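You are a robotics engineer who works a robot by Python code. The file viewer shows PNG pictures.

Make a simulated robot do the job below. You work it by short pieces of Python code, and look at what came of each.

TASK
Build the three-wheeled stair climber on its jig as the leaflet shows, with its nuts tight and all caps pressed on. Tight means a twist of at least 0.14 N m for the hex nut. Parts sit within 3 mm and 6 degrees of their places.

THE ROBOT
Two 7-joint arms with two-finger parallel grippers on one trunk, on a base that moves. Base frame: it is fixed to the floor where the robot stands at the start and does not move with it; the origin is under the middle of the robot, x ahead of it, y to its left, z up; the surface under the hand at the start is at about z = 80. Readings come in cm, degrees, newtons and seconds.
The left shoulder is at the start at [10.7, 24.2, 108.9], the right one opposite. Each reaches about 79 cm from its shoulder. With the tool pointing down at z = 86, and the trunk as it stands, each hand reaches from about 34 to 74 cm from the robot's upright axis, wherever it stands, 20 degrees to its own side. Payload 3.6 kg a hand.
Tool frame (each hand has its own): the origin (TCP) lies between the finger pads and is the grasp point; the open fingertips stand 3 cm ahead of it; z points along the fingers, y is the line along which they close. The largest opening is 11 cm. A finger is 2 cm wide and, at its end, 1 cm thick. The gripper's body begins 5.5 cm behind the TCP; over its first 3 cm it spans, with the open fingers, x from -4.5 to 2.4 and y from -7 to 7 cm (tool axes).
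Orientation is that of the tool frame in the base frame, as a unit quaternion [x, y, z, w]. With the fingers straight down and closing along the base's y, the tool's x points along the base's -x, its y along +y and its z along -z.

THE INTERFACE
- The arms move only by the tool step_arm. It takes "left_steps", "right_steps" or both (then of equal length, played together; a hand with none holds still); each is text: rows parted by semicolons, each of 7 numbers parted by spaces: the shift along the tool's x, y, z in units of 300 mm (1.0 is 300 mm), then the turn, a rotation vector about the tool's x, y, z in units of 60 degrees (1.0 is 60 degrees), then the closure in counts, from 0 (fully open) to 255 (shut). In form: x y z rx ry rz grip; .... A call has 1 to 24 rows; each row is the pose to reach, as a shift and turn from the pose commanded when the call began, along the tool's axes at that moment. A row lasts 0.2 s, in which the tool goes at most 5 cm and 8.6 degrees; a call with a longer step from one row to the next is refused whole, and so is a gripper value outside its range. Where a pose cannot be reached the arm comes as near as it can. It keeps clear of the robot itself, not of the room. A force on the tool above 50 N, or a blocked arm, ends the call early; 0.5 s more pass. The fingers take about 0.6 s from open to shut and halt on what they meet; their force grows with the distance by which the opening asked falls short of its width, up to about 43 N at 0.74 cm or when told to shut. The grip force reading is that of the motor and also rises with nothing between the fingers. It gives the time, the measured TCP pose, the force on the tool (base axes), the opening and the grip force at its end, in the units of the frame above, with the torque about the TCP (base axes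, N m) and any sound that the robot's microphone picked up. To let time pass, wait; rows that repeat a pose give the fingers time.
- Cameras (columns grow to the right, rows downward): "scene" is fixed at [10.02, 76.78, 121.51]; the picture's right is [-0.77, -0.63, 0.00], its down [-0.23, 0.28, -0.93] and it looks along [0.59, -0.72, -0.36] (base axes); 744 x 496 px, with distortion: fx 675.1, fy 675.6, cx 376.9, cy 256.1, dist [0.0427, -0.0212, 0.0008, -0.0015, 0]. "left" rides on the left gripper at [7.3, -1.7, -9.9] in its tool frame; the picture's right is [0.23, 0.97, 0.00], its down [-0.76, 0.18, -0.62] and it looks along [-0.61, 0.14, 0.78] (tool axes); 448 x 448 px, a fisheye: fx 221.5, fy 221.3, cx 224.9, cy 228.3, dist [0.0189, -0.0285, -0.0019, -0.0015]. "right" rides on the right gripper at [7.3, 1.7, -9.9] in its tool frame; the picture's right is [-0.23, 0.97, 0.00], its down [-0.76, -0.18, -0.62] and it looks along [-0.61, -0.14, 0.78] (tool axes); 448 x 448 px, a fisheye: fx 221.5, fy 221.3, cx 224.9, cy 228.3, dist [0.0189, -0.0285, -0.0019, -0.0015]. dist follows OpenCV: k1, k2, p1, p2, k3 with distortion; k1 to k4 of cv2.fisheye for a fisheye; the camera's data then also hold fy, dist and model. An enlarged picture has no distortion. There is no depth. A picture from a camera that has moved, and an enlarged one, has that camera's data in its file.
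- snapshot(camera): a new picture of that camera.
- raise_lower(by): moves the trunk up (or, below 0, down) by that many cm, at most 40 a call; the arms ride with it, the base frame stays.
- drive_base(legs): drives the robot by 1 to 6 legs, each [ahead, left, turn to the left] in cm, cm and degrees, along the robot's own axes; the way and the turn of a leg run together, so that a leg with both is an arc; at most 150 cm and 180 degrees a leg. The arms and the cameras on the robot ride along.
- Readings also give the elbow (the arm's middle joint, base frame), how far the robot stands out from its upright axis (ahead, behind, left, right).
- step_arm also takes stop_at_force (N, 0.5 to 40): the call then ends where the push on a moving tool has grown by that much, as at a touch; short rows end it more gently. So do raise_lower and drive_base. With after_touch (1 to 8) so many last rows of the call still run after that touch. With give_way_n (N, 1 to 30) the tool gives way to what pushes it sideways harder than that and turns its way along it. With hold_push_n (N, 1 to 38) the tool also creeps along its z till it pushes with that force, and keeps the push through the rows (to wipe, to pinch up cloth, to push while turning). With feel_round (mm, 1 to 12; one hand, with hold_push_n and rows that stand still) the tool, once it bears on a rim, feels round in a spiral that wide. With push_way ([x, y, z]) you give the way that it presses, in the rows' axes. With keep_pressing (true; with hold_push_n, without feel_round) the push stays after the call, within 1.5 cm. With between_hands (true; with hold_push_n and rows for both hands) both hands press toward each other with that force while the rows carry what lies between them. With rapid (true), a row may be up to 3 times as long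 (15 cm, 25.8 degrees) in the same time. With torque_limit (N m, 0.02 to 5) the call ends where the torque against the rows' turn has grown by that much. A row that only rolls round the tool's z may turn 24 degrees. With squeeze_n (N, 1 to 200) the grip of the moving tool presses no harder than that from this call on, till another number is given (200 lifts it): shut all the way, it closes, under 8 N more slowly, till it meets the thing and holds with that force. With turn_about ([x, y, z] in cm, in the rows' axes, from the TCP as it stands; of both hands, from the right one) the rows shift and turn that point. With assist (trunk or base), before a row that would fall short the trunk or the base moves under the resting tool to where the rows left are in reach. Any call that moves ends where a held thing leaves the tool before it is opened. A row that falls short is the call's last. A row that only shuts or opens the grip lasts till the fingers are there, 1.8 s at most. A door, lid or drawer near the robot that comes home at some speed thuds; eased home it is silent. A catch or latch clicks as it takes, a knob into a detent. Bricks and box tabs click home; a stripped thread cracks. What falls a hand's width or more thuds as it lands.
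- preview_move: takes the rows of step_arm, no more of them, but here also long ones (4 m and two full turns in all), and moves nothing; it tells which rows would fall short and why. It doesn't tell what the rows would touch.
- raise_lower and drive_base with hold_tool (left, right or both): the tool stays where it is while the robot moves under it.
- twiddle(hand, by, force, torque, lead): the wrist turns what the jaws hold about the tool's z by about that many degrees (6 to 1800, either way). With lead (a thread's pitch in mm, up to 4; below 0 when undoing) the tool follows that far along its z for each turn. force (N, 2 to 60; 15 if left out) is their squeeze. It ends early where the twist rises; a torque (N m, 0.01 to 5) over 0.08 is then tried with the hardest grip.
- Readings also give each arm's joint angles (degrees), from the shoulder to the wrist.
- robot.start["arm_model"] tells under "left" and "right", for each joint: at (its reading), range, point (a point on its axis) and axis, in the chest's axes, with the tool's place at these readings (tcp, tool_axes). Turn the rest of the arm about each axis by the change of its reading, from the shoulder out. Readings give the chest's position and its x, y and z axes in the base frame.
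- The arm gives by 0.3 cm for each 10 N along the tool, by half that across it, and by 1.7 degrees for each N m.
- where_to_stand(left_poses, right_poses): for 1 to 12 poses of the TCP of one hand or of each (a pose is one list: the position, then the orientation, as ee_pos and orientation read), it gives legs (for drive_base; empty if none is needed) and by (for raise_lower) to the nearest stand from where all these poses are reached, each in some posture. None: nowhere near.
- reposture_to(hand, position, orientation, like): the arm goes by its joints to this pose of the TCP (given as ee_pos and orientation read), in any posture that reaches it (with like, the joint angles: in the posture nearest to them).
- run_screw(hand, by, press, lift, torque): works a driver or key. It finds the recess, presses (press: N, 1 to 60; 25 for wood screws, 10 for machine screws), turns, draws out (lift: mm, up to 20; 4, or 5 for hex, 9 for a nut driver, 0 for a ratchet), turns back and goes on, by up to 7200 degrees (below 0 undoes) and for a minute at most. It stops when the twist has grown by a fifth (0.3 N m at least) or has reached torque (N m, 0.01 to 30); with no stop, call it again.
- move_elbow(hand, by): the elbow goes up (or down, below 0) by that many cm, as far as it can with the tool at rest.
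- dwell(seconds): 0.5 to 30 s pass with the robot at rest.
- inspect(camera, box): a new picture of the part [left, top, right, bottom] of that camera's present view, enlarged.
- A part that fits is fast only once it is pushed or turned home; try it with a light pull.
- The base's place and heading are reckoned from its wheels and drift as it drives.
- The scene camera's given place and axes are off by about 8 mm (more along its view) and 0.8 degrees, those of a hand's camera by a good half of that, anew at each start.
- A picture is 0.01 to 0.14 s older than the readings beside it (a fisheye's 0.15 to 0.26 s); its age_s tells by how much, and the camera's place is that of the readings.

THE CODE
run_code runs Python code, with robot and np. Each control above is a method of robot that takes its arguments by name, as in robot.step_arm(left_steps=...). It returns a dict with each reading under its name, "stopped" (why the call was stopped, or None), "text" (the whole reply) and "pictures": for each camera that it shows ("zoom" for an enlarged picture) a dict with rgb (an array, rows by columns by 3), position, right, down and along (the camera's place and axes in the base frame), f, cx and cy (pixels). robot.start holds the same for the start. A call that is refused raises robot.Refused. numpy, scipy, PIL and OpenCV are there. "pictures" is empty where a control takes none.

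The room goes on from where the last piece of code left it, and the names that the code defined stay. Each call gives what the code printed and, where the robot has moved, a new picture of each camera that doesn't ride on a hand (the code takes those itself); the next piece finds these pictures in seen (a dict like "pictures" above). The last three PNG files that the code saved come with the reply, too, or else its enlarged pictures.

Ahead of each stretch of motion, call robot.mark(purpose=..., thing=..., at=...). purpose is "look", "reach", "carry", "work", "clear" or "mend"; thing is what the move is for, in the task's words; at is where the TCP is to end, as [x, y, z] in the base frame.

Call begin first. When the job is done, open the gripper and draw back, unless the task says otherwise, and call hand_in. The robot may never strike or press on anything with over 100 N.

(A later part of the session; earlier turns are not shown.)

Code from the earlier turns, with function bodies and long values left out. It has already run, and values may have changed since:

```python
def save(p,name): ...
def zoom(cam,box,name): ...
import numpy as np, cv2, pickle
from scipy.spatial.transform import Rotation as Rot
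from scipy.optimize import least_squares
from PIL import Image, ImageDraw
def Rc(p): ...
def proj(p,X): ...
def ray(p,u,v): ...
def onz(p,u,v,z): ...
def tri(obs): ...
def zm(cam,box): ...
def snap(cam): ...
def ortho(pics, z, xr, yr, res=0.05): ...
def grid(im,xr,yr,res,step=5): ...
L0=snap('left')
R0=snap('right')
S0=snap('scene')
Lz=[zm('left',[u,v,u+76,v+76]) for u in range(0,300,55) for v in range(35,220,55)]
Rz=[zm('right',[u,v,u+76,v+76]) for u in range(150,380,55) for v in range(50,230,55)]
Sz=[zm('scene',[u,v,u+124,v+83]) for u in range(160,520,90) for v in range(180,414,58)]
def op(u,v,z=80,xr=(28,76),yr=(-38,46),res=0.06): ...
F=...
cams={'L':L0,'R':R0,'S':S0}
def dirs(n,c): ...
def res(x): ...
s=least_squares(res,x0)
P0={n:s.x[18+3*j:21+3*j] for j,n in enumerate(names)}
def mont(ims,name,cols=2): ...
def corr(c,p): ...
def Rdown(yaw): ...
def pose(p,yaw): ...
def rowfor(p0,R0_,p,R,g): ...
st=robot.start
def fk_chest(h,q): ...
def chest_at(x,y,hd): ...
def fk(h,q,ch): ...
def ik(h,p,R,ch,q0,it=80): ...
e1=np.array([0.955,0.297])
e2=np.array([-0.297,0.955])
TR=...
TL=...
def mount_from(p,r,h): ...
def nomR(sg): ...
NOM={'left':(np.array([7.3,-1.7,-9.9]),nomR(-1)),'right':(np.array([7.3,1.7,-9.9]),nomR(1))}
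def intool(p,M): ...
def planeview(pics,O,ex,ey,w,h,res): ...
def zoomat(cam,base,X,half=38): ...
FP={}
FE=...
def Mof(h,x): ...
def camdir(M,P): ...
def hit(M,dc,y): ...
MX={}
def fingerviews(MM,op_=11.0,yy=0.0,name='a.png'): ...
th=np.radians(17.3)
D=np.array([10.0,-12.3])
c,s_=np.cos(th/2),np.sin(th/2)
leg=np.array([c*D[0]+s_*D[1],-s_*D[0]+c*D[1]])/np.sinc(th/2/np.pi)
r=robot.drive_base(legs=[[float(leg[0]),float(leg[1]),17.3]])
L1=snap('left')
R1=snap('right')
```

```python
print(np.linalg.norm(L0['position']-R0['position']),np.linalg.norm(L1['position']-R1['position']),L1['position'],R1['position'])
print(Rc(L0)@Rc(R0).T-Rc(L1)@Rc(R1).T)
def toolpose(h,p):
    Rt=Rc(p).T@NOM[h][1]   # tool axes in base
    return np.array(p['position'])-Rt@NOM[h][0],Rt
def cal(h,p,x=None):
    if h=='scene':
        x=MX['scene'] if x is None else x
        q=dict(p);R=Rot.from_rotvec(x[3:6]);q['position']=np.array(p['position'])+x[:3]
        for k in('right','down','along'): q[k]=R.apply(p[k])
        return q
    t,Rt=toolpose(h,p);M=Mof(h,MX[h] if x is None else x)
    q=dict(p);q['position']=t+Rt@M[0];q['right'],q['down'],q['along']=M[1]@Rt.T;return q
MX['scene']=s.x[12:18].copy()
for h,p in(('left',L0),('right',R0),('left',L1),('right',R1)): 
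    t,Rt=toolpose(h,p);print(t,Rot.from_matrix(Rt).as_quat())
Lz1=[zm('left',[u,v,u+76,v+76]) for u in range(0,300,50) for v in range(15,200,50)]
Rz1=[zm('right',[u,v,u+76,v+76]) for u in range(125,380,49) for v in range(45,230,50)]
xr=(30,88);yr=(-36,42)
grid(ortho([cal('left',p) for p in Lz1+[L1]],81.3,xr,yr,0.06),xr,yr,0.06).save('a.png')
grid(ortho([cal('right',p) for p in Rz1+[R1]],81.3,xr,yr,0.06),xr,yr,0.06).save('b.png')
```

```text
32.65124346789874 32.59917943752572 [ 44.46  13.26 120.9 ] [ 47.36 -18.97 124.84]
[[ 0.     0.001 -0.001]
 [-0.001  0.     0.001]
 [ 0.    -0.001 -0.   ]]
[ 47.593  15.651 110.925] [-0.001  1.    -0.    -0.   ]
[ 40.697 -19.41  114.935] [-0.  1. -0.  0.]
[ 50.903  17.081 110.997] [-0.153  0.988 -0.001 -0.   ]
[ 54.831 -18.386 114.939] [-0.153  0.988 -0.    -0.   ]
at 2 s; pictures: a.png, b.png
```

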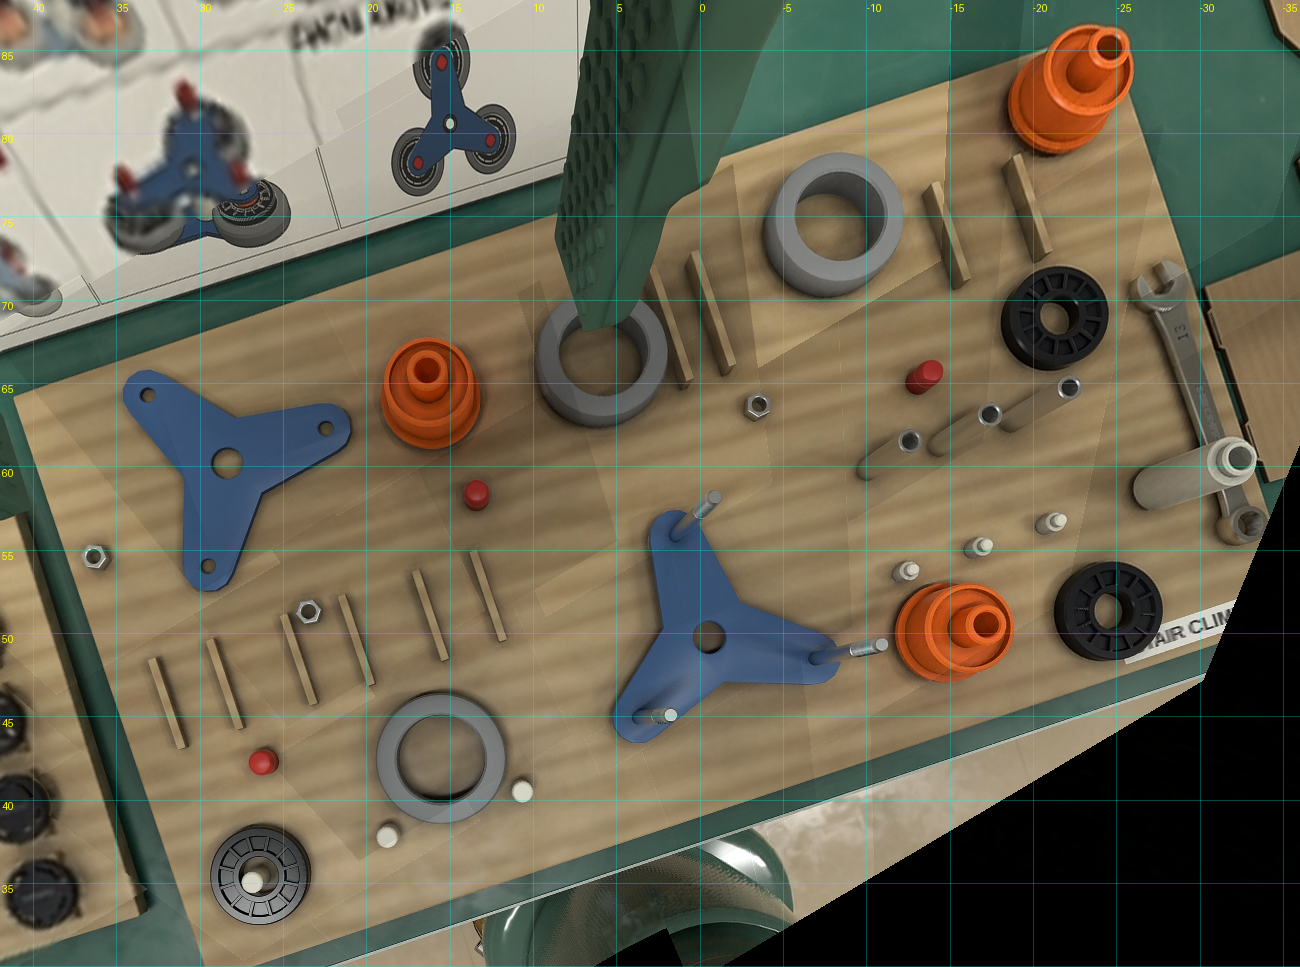

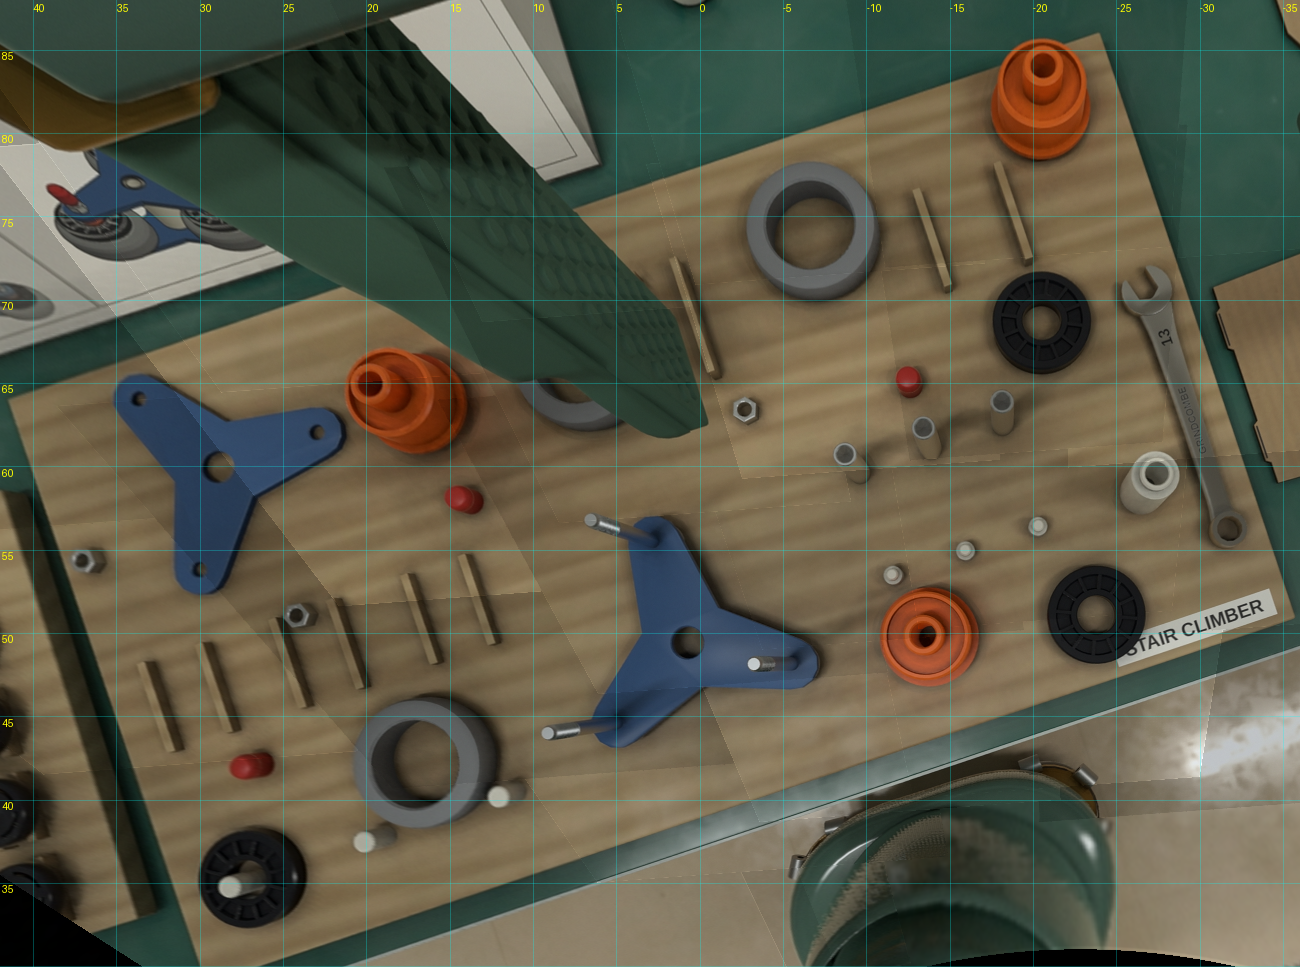

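```python
VIEWS={}
def addview(name,h,base,epoch=1,pics=None):
    V=dict(h=h,base=base,epoch=epoch,pics=pics or [],obs={},dx=np.zeros(6))
    if h!='scene': V['t'],V['Rt']=toolpose(h,base)
    VIEWS[name]=V;return V
EP=np.zeros(3)
def campose(V,mx=None,dx=None,ep=None):
    h=V['h'];mx=MX[h] if mx is None else mx;dx=V['dx'] if dx is None else dx;ep=EP if ep is None else ep
    if h=='scene':
        o=np.array(V['base']['position'])+mx[:3];R=Rc(V['base'])@Rot.from_rotvec(mx[3:]).as_matrix().T
    else:
        M=Mof(h,mx);Rt=Rot.from_rotvec(dx[3:]).as_matrix()@V['Rt'];o=V['t']+dx[:3]+Rt@M[0];R=M[1]@Rt.T
    if V['epoch']==0:
        Rz=Rot.from_euler('z',ep[2]).as_matrix();o=Rz@o+np.r_[ep[:2],0];R=R@Rz.T
    return o,R
def vp(V,p=None):
    q=dict(V['base'] if p is None else p);o,R=campose(V);q['position']=o;q['right'],q['down'],q['along']=R;return q
def setobs(V,n,X,sig):
    o,R=campose(V);d=R@(np.array(X)-o);V['obs'][n]=(d/np.linalg.norm(d),sig/np.linalg.norm(d))
addview('L0','left',L0,0,Lz);addview('R0','right',R0,0,Rz);addview('S0','scene',S0,0,Sz)
addview('L1','left',L1,1,Lz1);addview('R1','right',R1,1,Rz1)
for n in F:
    for c in F[n]:
        d=Rc(cams[c])@(op(*F[n][c])-cams[c]['position']);VIEWS[c+'0']['obs'][n]=(d/np.linalg.norm(d),0.06/50)
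G={'tp_c':((227,463),(219,466)),'tp_1':((148,395),(139,399)),'tp_2':((326,428),(317,432)),'tp_3':((208,566),(198,570)),
'base_c':((709,637),(687,642)),'tipA':((714,497),(591,520)),'tipB':((881,645),(753,664)),'tipC':((671,715),(548,733)),
'sl1':((910,441),(844,454)),'sl2':((990,414),(923,428)),'sl3':((1070,387),(1002,401)),'hub':((1237,458),(1157,473)),
'rim1':((427,369),(370,383)),'rim2':((986,623),(925,635)),'rim3':((1109,46),(1043,65)),'nut1':((94,557),(85,560)),'nut2':((308,611),(296,615)),'nut3':((758,405),(744,409)),
'peg1':((252,882),(229,887)),'peg2':((387,837),(364,842)),'peg3':((522,791),(498,797)),'tyre1':((441,758),(416,764)),'tyre3':((840,215),(810,223)),
'blk1':((260,875),(249,878)),'blk2':((1112,610),(1096,615)),'blk3':((1058,315),(1042,320)),
'sp1':((911,570),(892,575)),'sp2':((985,546),(965,550)),'sp3':((1058,521),(1038,526)),'redA':((476,493),(457,499)),'redB':((931,373),(908,379)),'redC':((261,762),(243,766))}
LM=dict((n,P0[n].copy()) for n in F)
for n in G:
    for k,vn in enumerate(('L1','R1')): setobs(VIEWS[vn],n,op(*G[n][k],z=81.3,xr=xr,yr=yr),0.06)
    LM.setdefault(n,op(*G[n][0],z=81.3,xr=xr,yr=yr))
FOBS=[]  # (hand, sg, opening, kind, camdir)
for (h,sg),d in FE.items():
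    for k in d:
        for u,v in d[k]: FOBS.append((h,sg,11.0,k,camdir(NOM[h],[-2+u*.01,5.5*sg,-4+v*.01])))
FN=np.array([0.95,0.06,3.0])
from scipy.sparse import lil_matrix
PSIG=(0.03,0.04)
EXTRA=[]
def bundle(verbose=True):
    global EP,FN
    vn=[v for v in VIEWS if VIEWS[v]['obs']];ln=[n for n in LM if any(n in VIEWS[v]['obs'] for v in vn)]
    li={n:i for i,n in enumerate(ln)};nv=len(vn)
    x0=np.r_[MX['left'],MX['right'],MX['scene'],EP,FN,np.concatenate([VIEWS[v]['dx'] for v in vn]),np.concatenate([LM[n] for n in ln])]
    pre={v:(np.array([li[n] for n in VIEWS[v]['obs']]),np.array([o[0] for o in VIEWS[v]['obs'].values()]),np.array([o[1] for o in VIEWS[v]['obs'].values()])) for v in vn}
    L0_=np.array([LM[n] for n in ln])
    def f(x,split=False):
        mx={'left':x[:6],'right':x[6:12],'scene':x[12:18]};ep=x[18:21];fn=x[21:24];P=x[24+6*nv:].reshape(-1,3)
        r=[x[:3]/.5,x[3:6]/.008,x[6:9]/.5,x[9:12]/.008,x[12:15]/.8,x[15:18]/.014,ep/np.array([1,1,.02]),(fn-[0.95,0.06,3.0])/np.array([.02,.06,.04]),((P-L0_)/5).ravel()]
        Ms={h:Mof(h,mx[h]) for h in('left','right')};fr=[]
        for h,sg,o_,k,dc in FOBS:
            X=hit(Ms[h],dc,(o_/2+fn[1])*sg);fr.append((X[0]+fn[0])/.02 if k=='far' else (X[2]-fn[2])/.03)
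        r.append(np.array(fr));det={'fing':np.array(fr)}
        for i,v in enumerate(vn):
            V=VIEWS[v];dx=x[24+6*i:30+6*i];o,R=campose(V,mx[V['h']],dx,ep)
            r+=[dx[:3]/PSIG[0],dx[3:]/np.radians(PSIG[1])]
            idx,D,sg=pre[v];c=(P[idx]-o)@R.T;dist=np.linalg.norm(c,axis=1,keepdims=True)
            e=np.cross(D,c/dist);r.append((e/sg[:,None]).ravel());det[v]=np.linalg.norm(e,axis=1)*dist[:,0]
        for fx in EXTRA: r.append(np.atleast_1d(fx(lambda n:P[li[n]])))
        return det if split else np.concatenate(r)
    o=least_squares(f,x0,loss='soft_l1',f_scale=2.0,x_scale='jac');x=o.x
    MX['left'],MX['right'],MX['scene']=x[:6],x[6:12],x[12:18];EP=x[18:21];FN=x[21:24]
    for i,v in enumerate(vn):VIEWS[v]['dx']=x[24+6*i:30+6*i]
    for n in ln:LM[n]=x[24+6*nv:].reshape(-1,3)[li[n]].copy()
    cov=np.linalg.pinv(o.jac.T@o.jac);sd=np.sqrt(np.diag(cov));det=f(x,True)
    if verbose:
        print('cost',round(o.cost,1),'EP',EP,'FN',FN,'fing rms',np.sqrt(np.mean(det['fing']**2)).round(2))
        for k,h in enumerate(('left','right','scene')):print(h,MX[h][:3],np.degrees(MX[h][3:]),'sd',sd[6*k:6*k+3],np.degrees(sd[6*k+3:6*k+6]))
        for v in vn[-8:]:
            k=np.argmax(det[v]);print(v,'dx',VIEWS[v]['dx'][:3],np.degrees(VIEWS[v]['dx'][3:]),'rms %.3f'%np.sqrt(np.mean(det[v]**2)),'worst',list(VIEWS[v]['obs'])[k],det[v][k].round(3))
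    return {n:sd[24+6*nv:].reshape(-1,3)[li[n]] for n in ln}
SD=bundle()
for n in SD: print(n,LM[n],SD[n])
```

```text
cost 33.5 EP [-0.099  0.056  0.002] FN [0.949 0.093 2.993] fing rms 0.27
left [0.407 0.483 0.286] [-0.367  0.117  0.248] sd [0.093 0.029 0.134] [0.074 0.126 0.079]
right [-0.83   0.262  0.645] [-0.009  0.084  0.35 ] sd [0.08  0.028 0.131] [0.063 0.112 0.072]
scene [ 0.895 -1.643 -1.457] [-0.596  0.542 -0.818] sd [0.229 0.293 0.306] [0.151 0.25  0.125]
L0 dx [-0.005 -0.003  0.031] [-0.01  -0.01  -0.004] rms 0.027 worst blk3 0.08
R0 dx [0.004 0.004 0.003] [ 0.009 -0.01   0.003] rms 0.065 worst tyre1 0.285
S0 dx [-0.  0.  0.] [0. 0. 0.] rms 0.046 worst rim2 0.093
L1 dx [-0.01   0.009 -0.024] [ 0.017  0.014 -0.003] rms 0.025 worst nut1 0.045
R1 dx [ 0.01  -0.01  -0.007] [-0.016 -0.    -0.007] rms 0.029 worst tyre1 0.071
tp_c [59.907 28.119 81.944] [0.136 0.104 0.216]
tp_1 [63.906 32.821 81.956] [0.147 0.12  0.222]
tp_2 [61.904 22.272 82.005] [0.136 0.089 0.213]
tp_3 [53.798 29.28  81.979] [0.126 0.104 0.215]
base_c [49.432  0.011 82.905] [0.109 0.057 0.194]
tipA [55.257  1.999 89.086] [0.111 0.055 0.184]
tipB [48.148 -6.015 89.176] [0.101 0.05  0.18 ]
tipC [44.786  4.096 89.065] [0.099 0.055 0.18 ]
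sl1 [59.47  -9.708 85.705] [0.119 0.054 0.193]
sl2 [ 60.896 -13.972  85.705] [0.123 0.057 0.196]
sl3 [ 62.314 -18.224  85.707] [0.127 0.06  0.2  ]
hub [ 58.27  -26.402  86.382] [0.124 0.073 0.209]
rim1 [63.454 16.06  85.492] [0.132 0.074 0.2  ]
rim2 [ 49.754 -13.968  85.438] [0.108 0.054 0.193]
nut1 [54.339 35.873 82.126] [0.13  0.125 0.219]
nut2 [51.084 23.275 82.223] [0.119 0.087 0.208]
peg1 [35.387 26.32  83.053] [0.109 0.092 0.206]
peg2 [37.978 18.533 83.08 ] [0.105 0.076 0.201]
peg3 [40.569 10.806 83.132] [0.104 0.065 0.196]
cornerFL [29.183 29.443 81.422] [0.118 0.107 0.216]
tyre1 [42.458 15.441 83.324] [0.106 0.071 0.202]
blk2 [ 51.042 -23.675  82.401] [0.116 0.068 0.215]
blk3 [ 68.259 -20.524  82.426] [0.147 0.071 0.22 ]
blk1 [35.641 26.076 82.256] [0.109 0.092 0.208]
rim3 [ 80.608 -20.455  85.599] [0.183 0.083 0.229]
nut3 [63.095 -3.07  82.366] [0.135 0.067 0.219]
tyre3 [73.317 -7.255 83.479] [0.157 0.07  0.221]
sp1 [ 53.332 -11.778  82.693] [0.118 0.065 0.218]
sp2 [ 54.739 -16.032  82.737] [0.121 0.07  0.222]
sp3 [ 56.158 -20.271  82.723] [0.124 0.077 0.227]
redA [57.776 13.421 82.798] [0.128 0.083 0.222]
redB [ 64.612 -12.763  82.966] [0.138 0.069 0.222]
redC [42.273 25.905 82.697] [0.116 0.126 0.246]
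at 2 s; pictures: none, as the robot has not moved
```

```python
from scipy.spatial.transform import Slerp
CMD={};GRIP={'left':0,'right':0};LAST={}
for h,vn in(('left','L1'),('right','R1')):
    V=VIEWS[vn];yaw=np.degrees(np.arctan2(-V['Rt'][1,0],-V['Rt'][0,0]));CMD[h]=(V['t'].copy(),Rdown(yaw))
def cnt(w): return int(round(np.clip(255*(1-w/11.0),0,255)))
def yawof(R):
    M=R.as_matrix();return float(np.degrees(np.arctan2(-M[1,0],-M[0,0])))
def densepath(p0,wps,rad):
    P=[np.array(p0,float)]+[np.array(w,float) for w in wps];pts=[P[0]]
    for i in range(1,len(P)-1):
        a,b,c=P[i-1],P[i],P[i+1];la=np.linalg.norm(b-a);lc=np.linalg.norm(c-b)
        ra=min(rad,la*(0.5 if i>1 else 0.7));rc=min(rad,lc*(0.5 if i<len(P)-2 else 0.7))
        s0=b+(a-b)/max(la,1e-9)*ra;s1=b+(c-b)/max(lc,1e-9)*rc
        for t in np.linspace(0,1,16): pts.append((1-t)**2*s0+2*t*(1-t)*b+t*t*s1)
    pts.append(P[-1]);pts=np.array(pts);s=np.r_[0,np.cumsum(np.linalg.norm(np.diff(pts,axis=0),axis=1))]
    return pts,s
def prof(N,ease=True):
    if not ease or N<3: return np.arange(1,N+1)/N
    k=np.arange(N)+0.5;w=np.minimum(1,np.minimum(k+0.3,N-k)/min(2.5,N/2));return np.cumsum(w)/w.sum()
def plan(h,wps,R=None,w=None,v=3.8,rad=4,N=None,rs=(0,1),gs=(0,1),ease=True,g=None):
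    p0,R0_=CMD[h];R=R0_ if R is None else (Rdown(R) if np.isscalar(R) else R)
    pts,s=densepath(p0,wps,rad);rv=(R*R0_.inv()).as_rotvec();ang=np.degrees(np.linalg.norm(rv))
    g1=g if g is not None else (GRIP[h] if w is None else cnt(w))
    def mk(N):
        u=prof(N,ease);P=np.array([[np.interp(ui*s[-1],s,pts[:,k]) for k in range(3)] for ui in u])
        ur=np.clip((u-rs[0])/(rs[1]-rs[0]),0,1);ug=np.clip((u-gs[0])/(gs[1]-gs[0]),0,1)
        ok=np.diff(np.r_[0,u]).max()*s[-1]<=v+1e-6 and np.diff(np.r_[0,ur]).max()*ang<=8.0
        return [(P[i],Rot.from_rotvec(rv*ur[i])*R0_,int(round(GRIP[h]+(g1-GRIP[h])*ug[i]))) for i in range(N)],ok
    if N: return mk(N)[0]
    for N in range(1,49):
        rows,ok=mk(N)
        if ok: return rows
    raise ValueError('too long')
def rowtext(h,rows): return '; '.join(rowfor(*CMD[h],p,R,g) for p,R,g in rows)
def brief(r,hs):
    for h in hs: print(h,'pos',r[h+'_ee_pos'],'cmd',CMD[h][0].round(2),'F',r[h+'_force'],'T',r[h+'_torque'],'open',r[h+'_opening'],'gf',r[h+'_grip_force'],'q',np.round(r[h+'_joint angles']).astype(int))
    known=('time_s','left_','right_','trunk travel','robot x','stands out','chest')
    ex=[l for l in r['text'].split('\n') if not l.startswith(known)]
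    print('t',r['time_s'],'stopped:',r['stopped'],ex)
def run(left=None,right=None,quiet=False,**kw):
    rows={h:x for h,x in(('left',left),('right',right)) if x}
    n=max(len(x) for x in rows.values())
    for h in rows: rows[h]=list(rows[h])+[rows[h][-1]]*(n-len(rows[h]))
    for i in range(0,n,24):
        r=robot.step_arm(**{h+'_steps':rowtext(h,x[i:i+24]) for h,x in rows.items()},**kw)
        for h,x in rows.items():
            l=x[i:i+24][-1];CMD[h]=(np.array(l[0]),l[1]);GRIP[h]=l[2]
        if r['stopped'] or 'hold_push_n' in kw or 'give_way_n' in kw:
            for h in rows: sync(h,r)
        if r['stopped']: break
    LAST['r']=r
    if not quiet: brief(r,rows)
    return r
def sync(h,r=None):
    t,Rt=toolpose(h,snap(h));CMD[h]=(t,Rot.from_matrix(Rt))
def check(left=None,right=None):
    print(robot.preview_move(**{h+'_steps':rowtext(h,x[:24]) for h,x in(('left',left),('right',right)) if x})['text'])
def hold(h,n=1,w=None,g=None): return [(CMD[h][0],CMD[h][1],g if g is not None else (GRIP[h] if w is None else cnt(w)))]*n
def look(h,name):
    V=addview(name,h,snap(h));e=(Rot.from_matrix(V['Rt'])*CMD[h][1].inv()).as_rotvec()
    print(name,'tool',V['t'],'minus cmd',V['t']-CMD[h][0],'rot err',np.degrees(e));return V
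hb=LM['hub']
rows=plan('right',[[hb[0],hb[1],100],[hb[0],hb[1],92.5]],R=-15,w=5.0,rad=8)
print(len(rows));check(right=rows)
robot.mark(purpose='reach',thing='hub',at=[hb[0],hb[1],86.6])
r=run(right=rows)
V=look('right','R2')
Image.fromarray(V['base']['rgb']).resize((896,896),Image.LANCZOS).save('a.png')
```

```text
9
every row is in reach
right pos [58.4, -26.43, 92.67] cmd [ 58.27 -26.4   92.5 ] F [0.4, 0.1, -0.1] T [-0.03, 0.01, 0.04] open 5.02 gf 0.1 q [ 113   68  -95  128 -121  110 -122]
t 4.3 stopped: None ["right joints allow a turn about the tool's z of: [320.0, -50.0]"]
R2 tool [ 58.342 -26.614  92.596] minus cmd [ 0.072 -0.212  0.096] rot err [-0.063  0.068 -0.275]
at 4 s; pictures: scene, a.png
```

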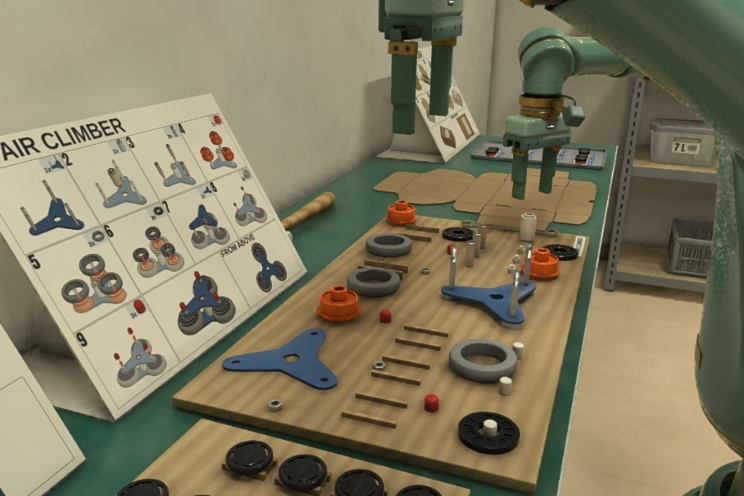

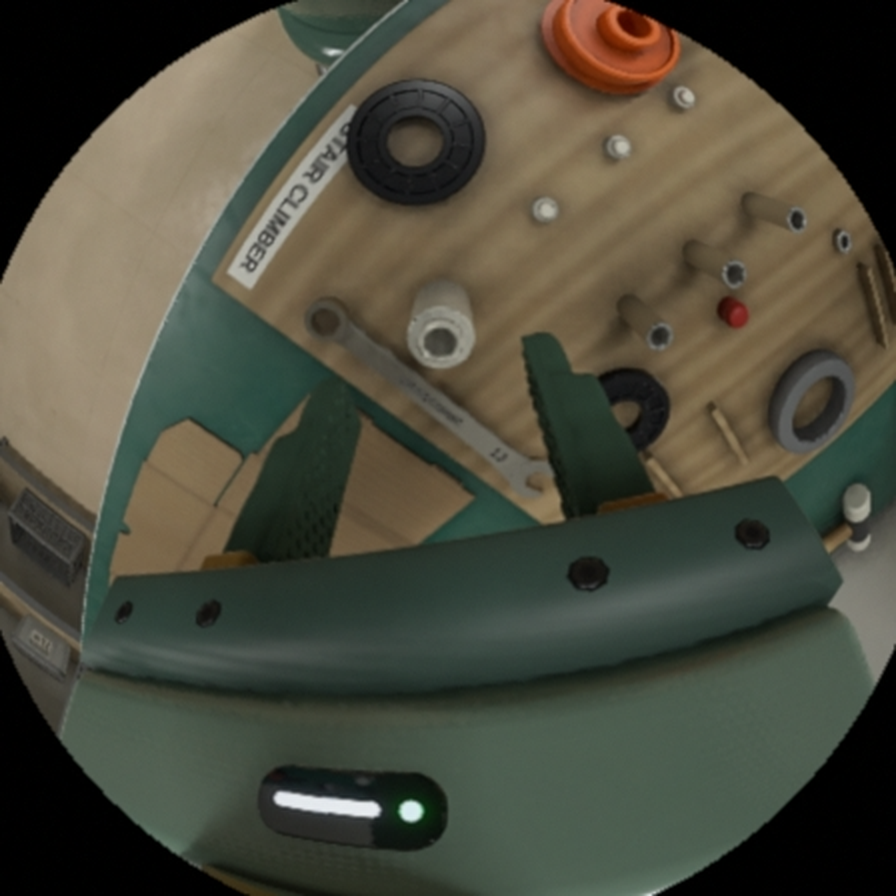

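```python
def patch(V,X,half=1.5,n=240,live=True):
    h=V['h'];X=np.array(X,float)
    if live:
        b=vp(V);uv=proj(b,X)[0];H,W=b['rgb'].shape[:2]
        if not(3<uv[0]<W-3 and 3<uv[1]<H-3): return None
        e=np.abs(proj(b,X+half*np.array([[1,1,0],[1,-1,0],[-1,1,0],[-1,-1,0]]))-uv).max()
        p=zoomat(h,b,X,half=min(200,max(38 if h!='scene' else 42,e*1.1)));pics=[p];V['pics'].append(p)
    else: pics=V['pics']+[V['base']]
    res=2*half/n
    return planeview([vp(V,p) for p in pics],X+[half,half,0],[0,-1,0],[-1,0,0],n,n,res),res
def pix2(X,half,res,u,v): return np.array(X,float)+[half-v*res,half-u*res,0]
def fitcircle(im,r,pol=0,search=25,dr=0.2,arc=None,c0=None):
    # r in px; pol>0: brighter outside
    g=cv2.GaussianBlur(im.astype(np.float32),(0,0),1.5);n=im.shape[0]
    a=np.radians(np.arange(0,360,4.) if arc is None else np.arange(arc[0],arc[1],3.));ca,sa=np.cos(a),np.sin(a)
    def samp(cx,cy,rr):
        u=(np.asarray(cx)[...,None]+rr*ca).astype(np.float32);v=(np.asarray(cy)[...,None]+rr*sa).astype(np.float32)
        return cv2.remap(g,u.reshape(-1,len(a)),v.reshape(-1,len(a)),cv2.INTER_LINEAR,borderMode=cv2.BORDER_REPLICATE)
    def sc(cx,cy,rr):
        d=samp(cx,cy,rr+1.5)-samp(cx,cy,rr-1.5)
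        m=np.linalg.norm(d,axis=-1) if pol==0 else np.maximum(0,pol*d.sum(-1))
        return np.sqrt(m).mean(-1)
    c0=(n/2,n/2) if c0 is None else c0
    gx,gy=np.meshgrid(np.arange(-search,search+1,1.)+c0[0],np.arange(-search,search+1,1.)+c0[1]);best=(-1,)
    for rr in (np.arange(r*(1-dr),r*(1+dr)+.1,1.) if dr else [r]):
        S=sc(gx.ravel(),gy.ravel(),rr);k=S.argmax()
        if S[k]>best[0]:best=(S[k],gx.ravel()[k],gy.ravel()[k],rr)
    _,cx,cy,r0=best;gx,gy=np.meshgrid(np.arange(-1,1.1,.25)+cx,np.arange(-1,1.1,.25)+cy)
    for rr in (np.arange(r0-1,r0+1.1,.25) if dr else [r]):
        S=sc(gx.ravel(),gy.ravel(),rr);k=S.argmax()
        if S[k]>best[0]:best=(S[k],gx.ravel()[k],gy.ravel()[k],rr)
    return best
RAD={'sl':(0.42,1),'hub':(0.62,1),'rim':(0.66,1),'nut':(0.38,1),'tip':(0.32,0),'sp':(0.3,0),'peg':(0.55,0),'blk':(1.1,0),'tp_c':(0.9,0),'tp_':(0.44,0),'base_c':(0.92,0),'red':(0.5,0),'tyre':(2.6,0)}
def radof(n):
    for k in sorted(RAD,key=len,reverse=True):
        if n.startswith(k): return RAD[k]
def measure(V,items,live=True,name='a.png',search=0.25,dr=0.15,cols=6,n=240):
    out={};ims=[]
    for it in items:
        if isinstance(it,str): nm=it;X=LM[nm];r_,pol=radof(nm);arc=None
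        else: nm,X,r_,pol=it[:4];arc=it[4] if len(it)>4 else None
        half=max(1.0,r_*1.3+0.5);pt=patch(V,X,half,n,live)
        if pt is None: continue
        im,res=pt
        if im.max()==0: continue
        S,cx,cy,rr=fitcircle(im,r_/res,pol,int(search/res),dr,arc)
        Y=pix2(X,half,res,cx,cy);out[nm]=Y
        sh=np.clip(255*(im/255.)**0.75,0,255).astype(np.uint8);I=Image.fromarray(sh);d=ImageDraw.Draw(I)
        for a in np.radians(np.arange(0,360,12) if arc is None else np.arange(arc[0],arc[1],8)): 
            x,y=cx+rr*np.cos(a),cy+rr*np.sin(a);d.ellipse([x-.6,y-.6,x+.6,y+.6],fill=(0,255,0))
        d.line([(n/2-4,n/2),(n/2+4,n/2)],fill=(255,0,255));d.line([(n/2,n/2-4),(n/2,n/2+4)],fill=(255,0,255))
        d.text((2,2),'%s r%.2f d(%.2f,%.2f)'%(nm,rr*res,Y[0]-X[0],Y[1]-X[1]),fill=(255,255,0));ims.append(I)
    if name and ims: mont(ims,name,min(cols,len(ims)))
    V['last']=out;V['ims']=ims
    return out
def accept(V,names=None,sig=0.015,skip=()):
    for n,Y in V['last'].items():
        if (names is None or n in names) and n not in skip:
            o,R=campose(V);setobs(V,n,Y,sig*max(1,np.linalg.norm(Y-o)/25));LM.setdefault(n,Y.copy())
nm=['hub','sl1','sl2','sl3','sp1','sp2','sp3','blk2','nut3','rim2','redB','tyre3']
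m=measure(V,nm,search=0.35)
m=measure(VIEWS['R1'],nm+['tipA','tipB','tipC','base_c','rim3','blk3','peg2','peg3','rim1','tp_c','tp_2','nut2'],live=False,name='b.png')
m=measure(VIEWS['L1'],nm+['tipA','tipB','tipC','base_c','rim3','blk3','peg1','peg2','peg3','rim1','tp_c','tp_1','tp_2','tp_3','nut1','nut2','tyre1','blk1'],name='c.png')
```

```text
at 4 s; pictures: a.png, b.png, c.png
```

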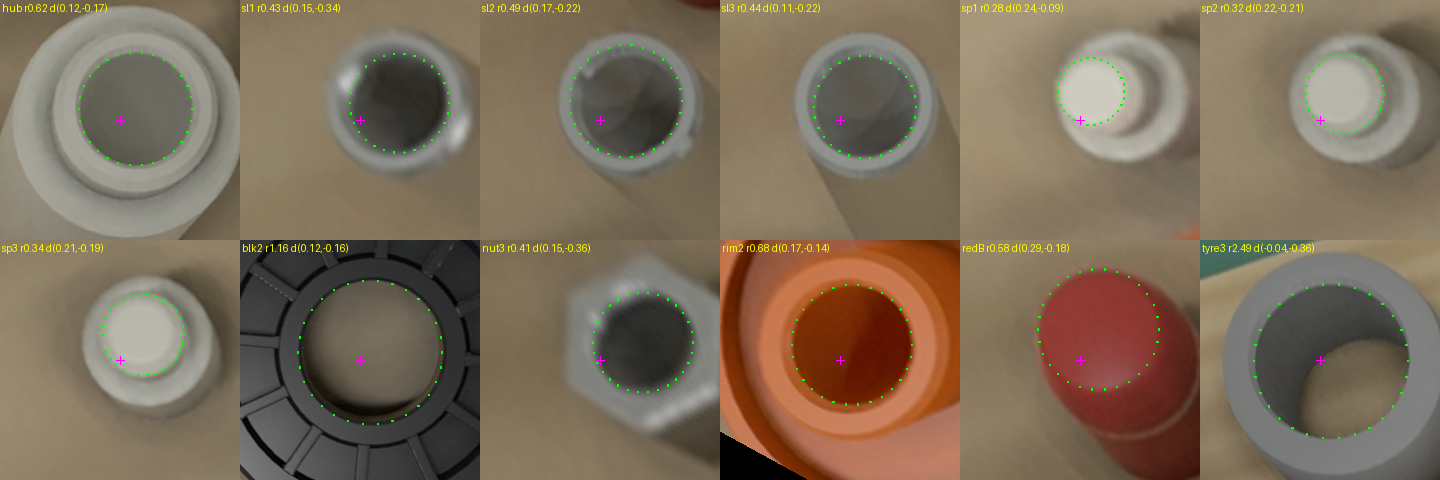

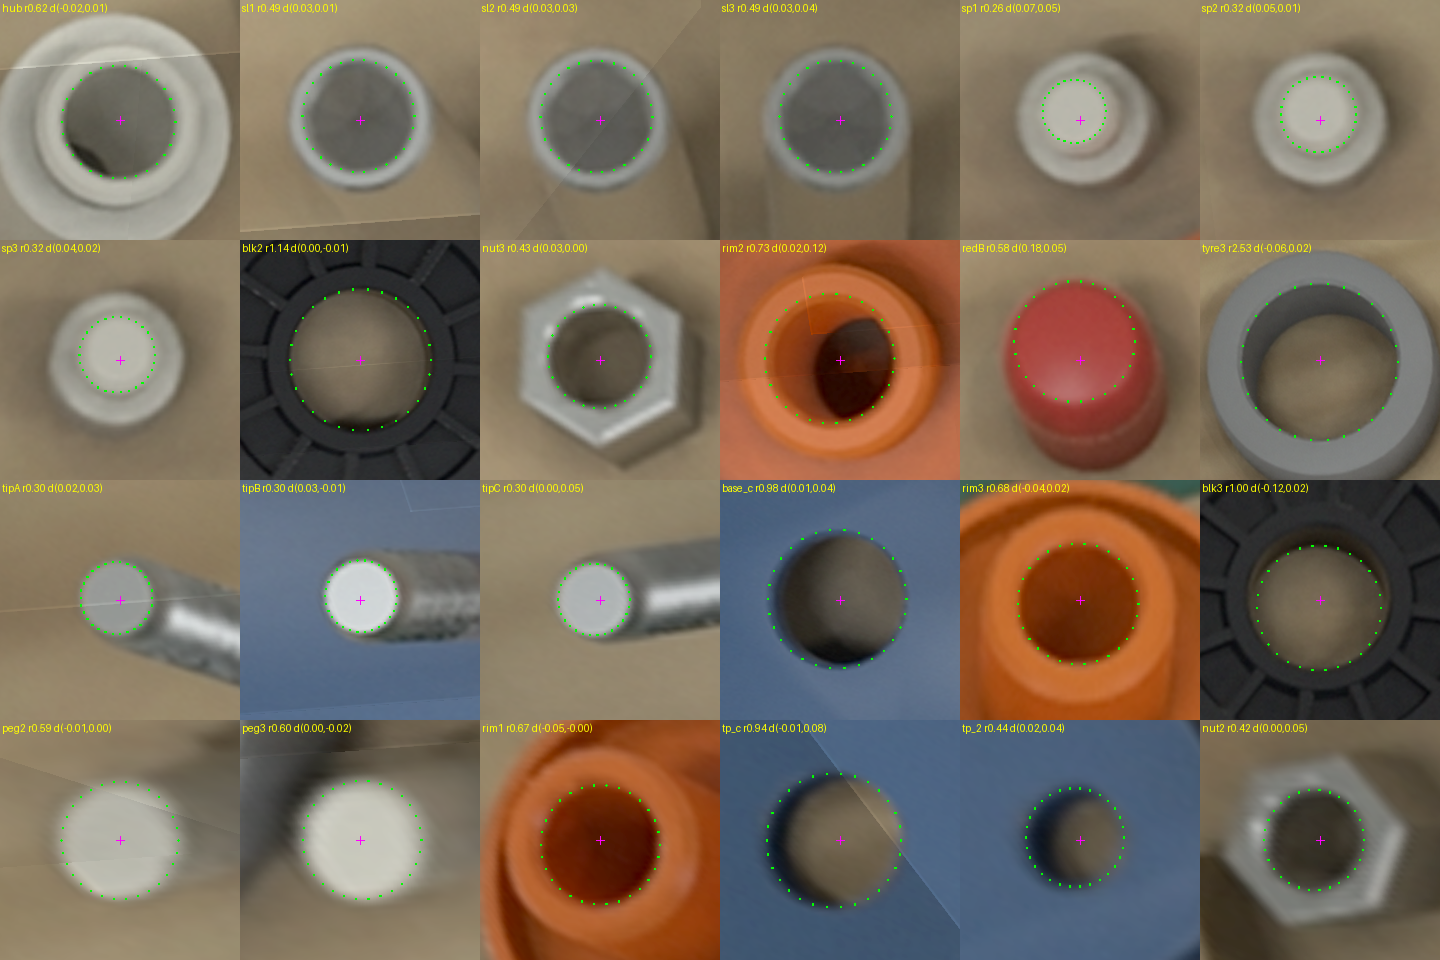

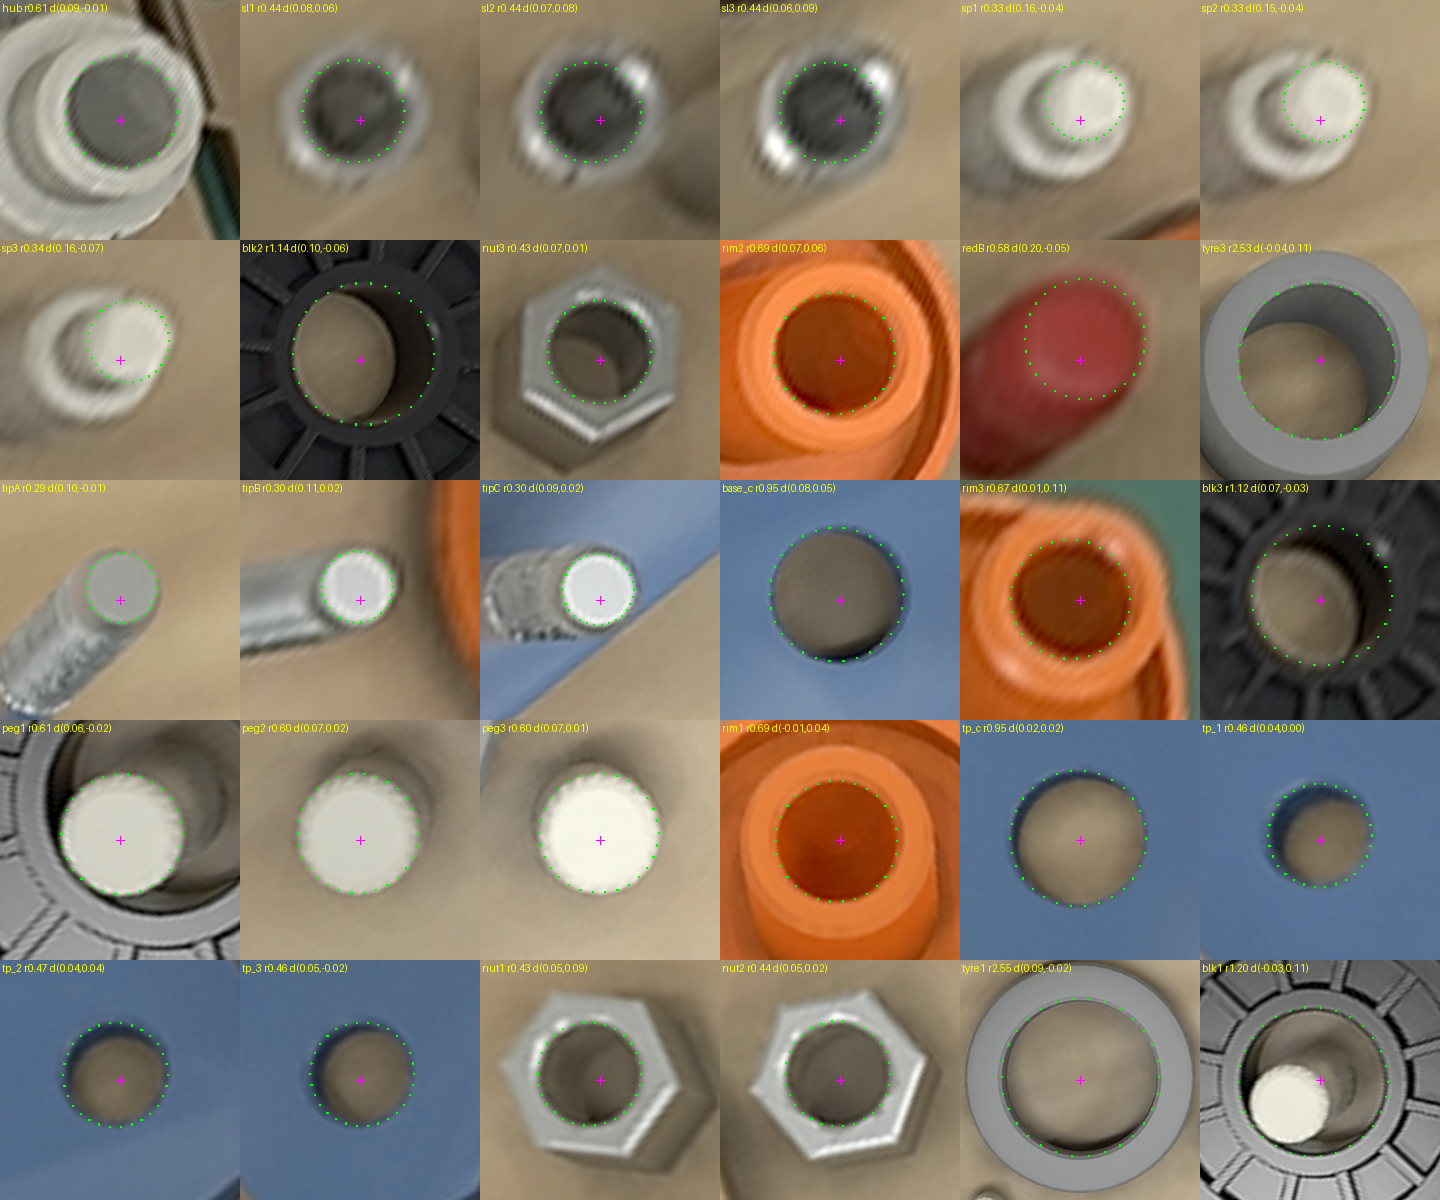

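```python
a=snap('right');b=snap('left')
print(a['position'],VIEWS['R2']['base']['position'],a['along'],VIEWS['R2']['base']['along'],a['age_s'])
print(b['position'],L1['position'],b['along'],L1['along'])
print(VIEWS['R2']['pics'][0]['position'],VIEWS['L1']['pics'][-1]['position'],Lz1[0]['position'])
print(LAST['r']['text'])
```

```text
[ 51.76 -23.04 102.5 ] [ 51.76 -23.04 102.5 ] [ 0.547 -0.296 -0.783] [ 0.547 -0.296 -0.783] 0.212
[ 44.52  13.33 120.85] [ 44.46  13.26 120.9 ] [ 0.536  0.318 -0.782] [ 0.535  0.317 -0.783]
[ 51.76 -23.04 102.5 ] [ 44.52  13.33 120.85] [ 44.46  13.26 120.9 ]
time_s: 4.3
left_ee_pos: [51.01, 17.16, 110.98]
left_orientation: [-0.151, 0.988, 0.001, 0.0]
left_force: [0.7, 0.3, -0.5]
left_torque: [0.0, 0.02, -0.01]
left_opening: 11.0
left_grip_force: 0.0
left_joint angles: [140.3, 35.5, -98.7, 99.2, 162.7, -121.2, 105.2]
left_elbow: [29.59, 35.67, 124.54]
right_ee_pos: [58.4, -26.43, 92.67]
right_orientation: [0.132, 0.991, 0.001, -0.001]
right_force: [0.4, 0.1, -0.1]
right_torque: [-0.03, 0.01, 0.04]
right_opening: 5.02
right_grip_force: 0.1
right_joint angles: [113.2, 67.7, -94.9, 128.5, -120.6, 110.3, -122.2]
right_elbow: [49.88, -53.85, 111.21]
right joints allow a turn about the tool's z of: [320.0, -50.0]
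trunk travel left (down, up): [-20.7, 55.6]
robot x, y, heading: [10.05, -12.37, 17.5]
stands out: [53.2, 30.5, 46.7, 58.4]
chest position: [18.6, -9.5, 109.32]
chest axes: [[0.9251, 0.2915, -0.2435], [-0.3005, 0.9538, 0.0001], [0.2323, 0.0731, 0.9699]]
at 4 s; pictures: none, as the robot has not moved
```

```python
PSIG=(0.05,0.08)
def look(h,name):
    V=addview(name,h,snap(h));r=LAST['r']
    V['t']=(V['t']+np.array(r[h+'_ee_pos']))/2
    Ra=Rot.from_matrix(V['Rt']);Rb=Rot.from_quat(r[h+'_orientation']);V['Rt']=(Rot.from_rotvec((Rb*Ra.inv()).as_rotvec()*0.4)*Ra).as_matrix()
    e=(Rot.from_matrix(V['Rt'])*CMD[h][1].inv()).as_rotvec();V['cmd']=CMD[h];V['open']=r[h+'_opening']
    print(name,'tool',V['t'],'minus cmd',V['t']-CMD[h][0],'rot err',np.degrees(e));return V
accept(VIEWS['R1'],skip=('rim2','blk3','sp1','redB','tp_c'))
allL=nm+['tipA','tipB','tipC','base_c','rim3','blk3','peg1','peg2','peg3','rim1','tp_c','tp_1','tp_2','tp_3','nut1','nut2','tyre1','blk1']
VIEWS['L1']['pics']=Lz1[:]
measure(VIEWS['L1'],allL,live=False,name=None);accept(VIEWS['L1'],skip=('redB','blk1'),sig=0.02)
V=look('left','L2');measure(V,allL,name=None);accept(V,skip=('redB','blk1'))
V=look('right','R2');measure(V,nm,search=0.4,name='a.png');accept(V,skip=('redB','sp1','tyre3'),sig=0.02)
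for n in('tyre1','tyre3','blk1','blk2','blk3'):
    for vn in ('L0','R0','S0'): VIEWS[vn]['obs'].pop(n,None)
SD=bundle()
MM={h:Mof(h,MX[h]) for h in('left','right')}
for sg in(-1,1): FP['right',sg,5.02]=[zoomat('right',intool(V['base'],MM['right']),[0,2.5*sg,z]) for z in(2,0,-2)]
fingerviews(MM,5.02,FN[1],'b.png')
```

```text
L2 tool [ 50.99   17.165 110.969] minus cmd [ 0.087  0.084 -0.027] rot err [ 0.115  0.001 -0.166]
R2 tool [ 58.371 -26.522  92.633] minus cmd [ 0.101 -0.12   0.133] rot err [ 0.014  0.08  -0.235]
cost 43.8 EP [-0.011  0.089  0.002] FN [0.946 0.115 2.993] fing rms 0.27
left [0.443 0.479 0.237] [-0.334  0.113  0.212] sd [0.085 0.029 0.122] [0.066 0.116 0.078]
right [-0.791  0.26   0.596] [-0.03   0.071  0.312] sd [0.075 0.025 0.12 ] [0.066 0.112 0.077]
scene [ 0.785 -1.45  -1.43 ] [-0.623  0.551 -0.807] sd [0.243 0.264 0.298] [0.139 0.235 0.129]
L0 dx [-0.006  0.024  0.037] [ 0.035 -0.01  -0.006] rms 0.034 worst rim1 0.074
R0 dx [ 0.003 -0.019  0.006] [-0.02  -0.012  0.002] rms 0.025 worst peg3 0.041
S0 dx [0. 0. 0.] [0. 0. 0.] rms 0.048 worst tipC 0.08
L1 dx [ 0.051  0.043 -0.043] [ 0.051 -0.018 -0.037] rms 0.025 worst blk3 0.06
R1 dx [ 0.088 -0.04  -0.018] [-0.043 -0.033 -0.067] rms 0.031 worst rim2 0.107
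R2 dx [-0.073  0.036 -0.003] [ 0.039 -0.003  0.054] rms 0.011 worst sl2 0.019
L2 dx [-0.062 -0.039  0.024] [-0.136  0.005  0.055] rms 0.014 worst blk3 0.027
at 4 s; pictures: a.png, b.png
```

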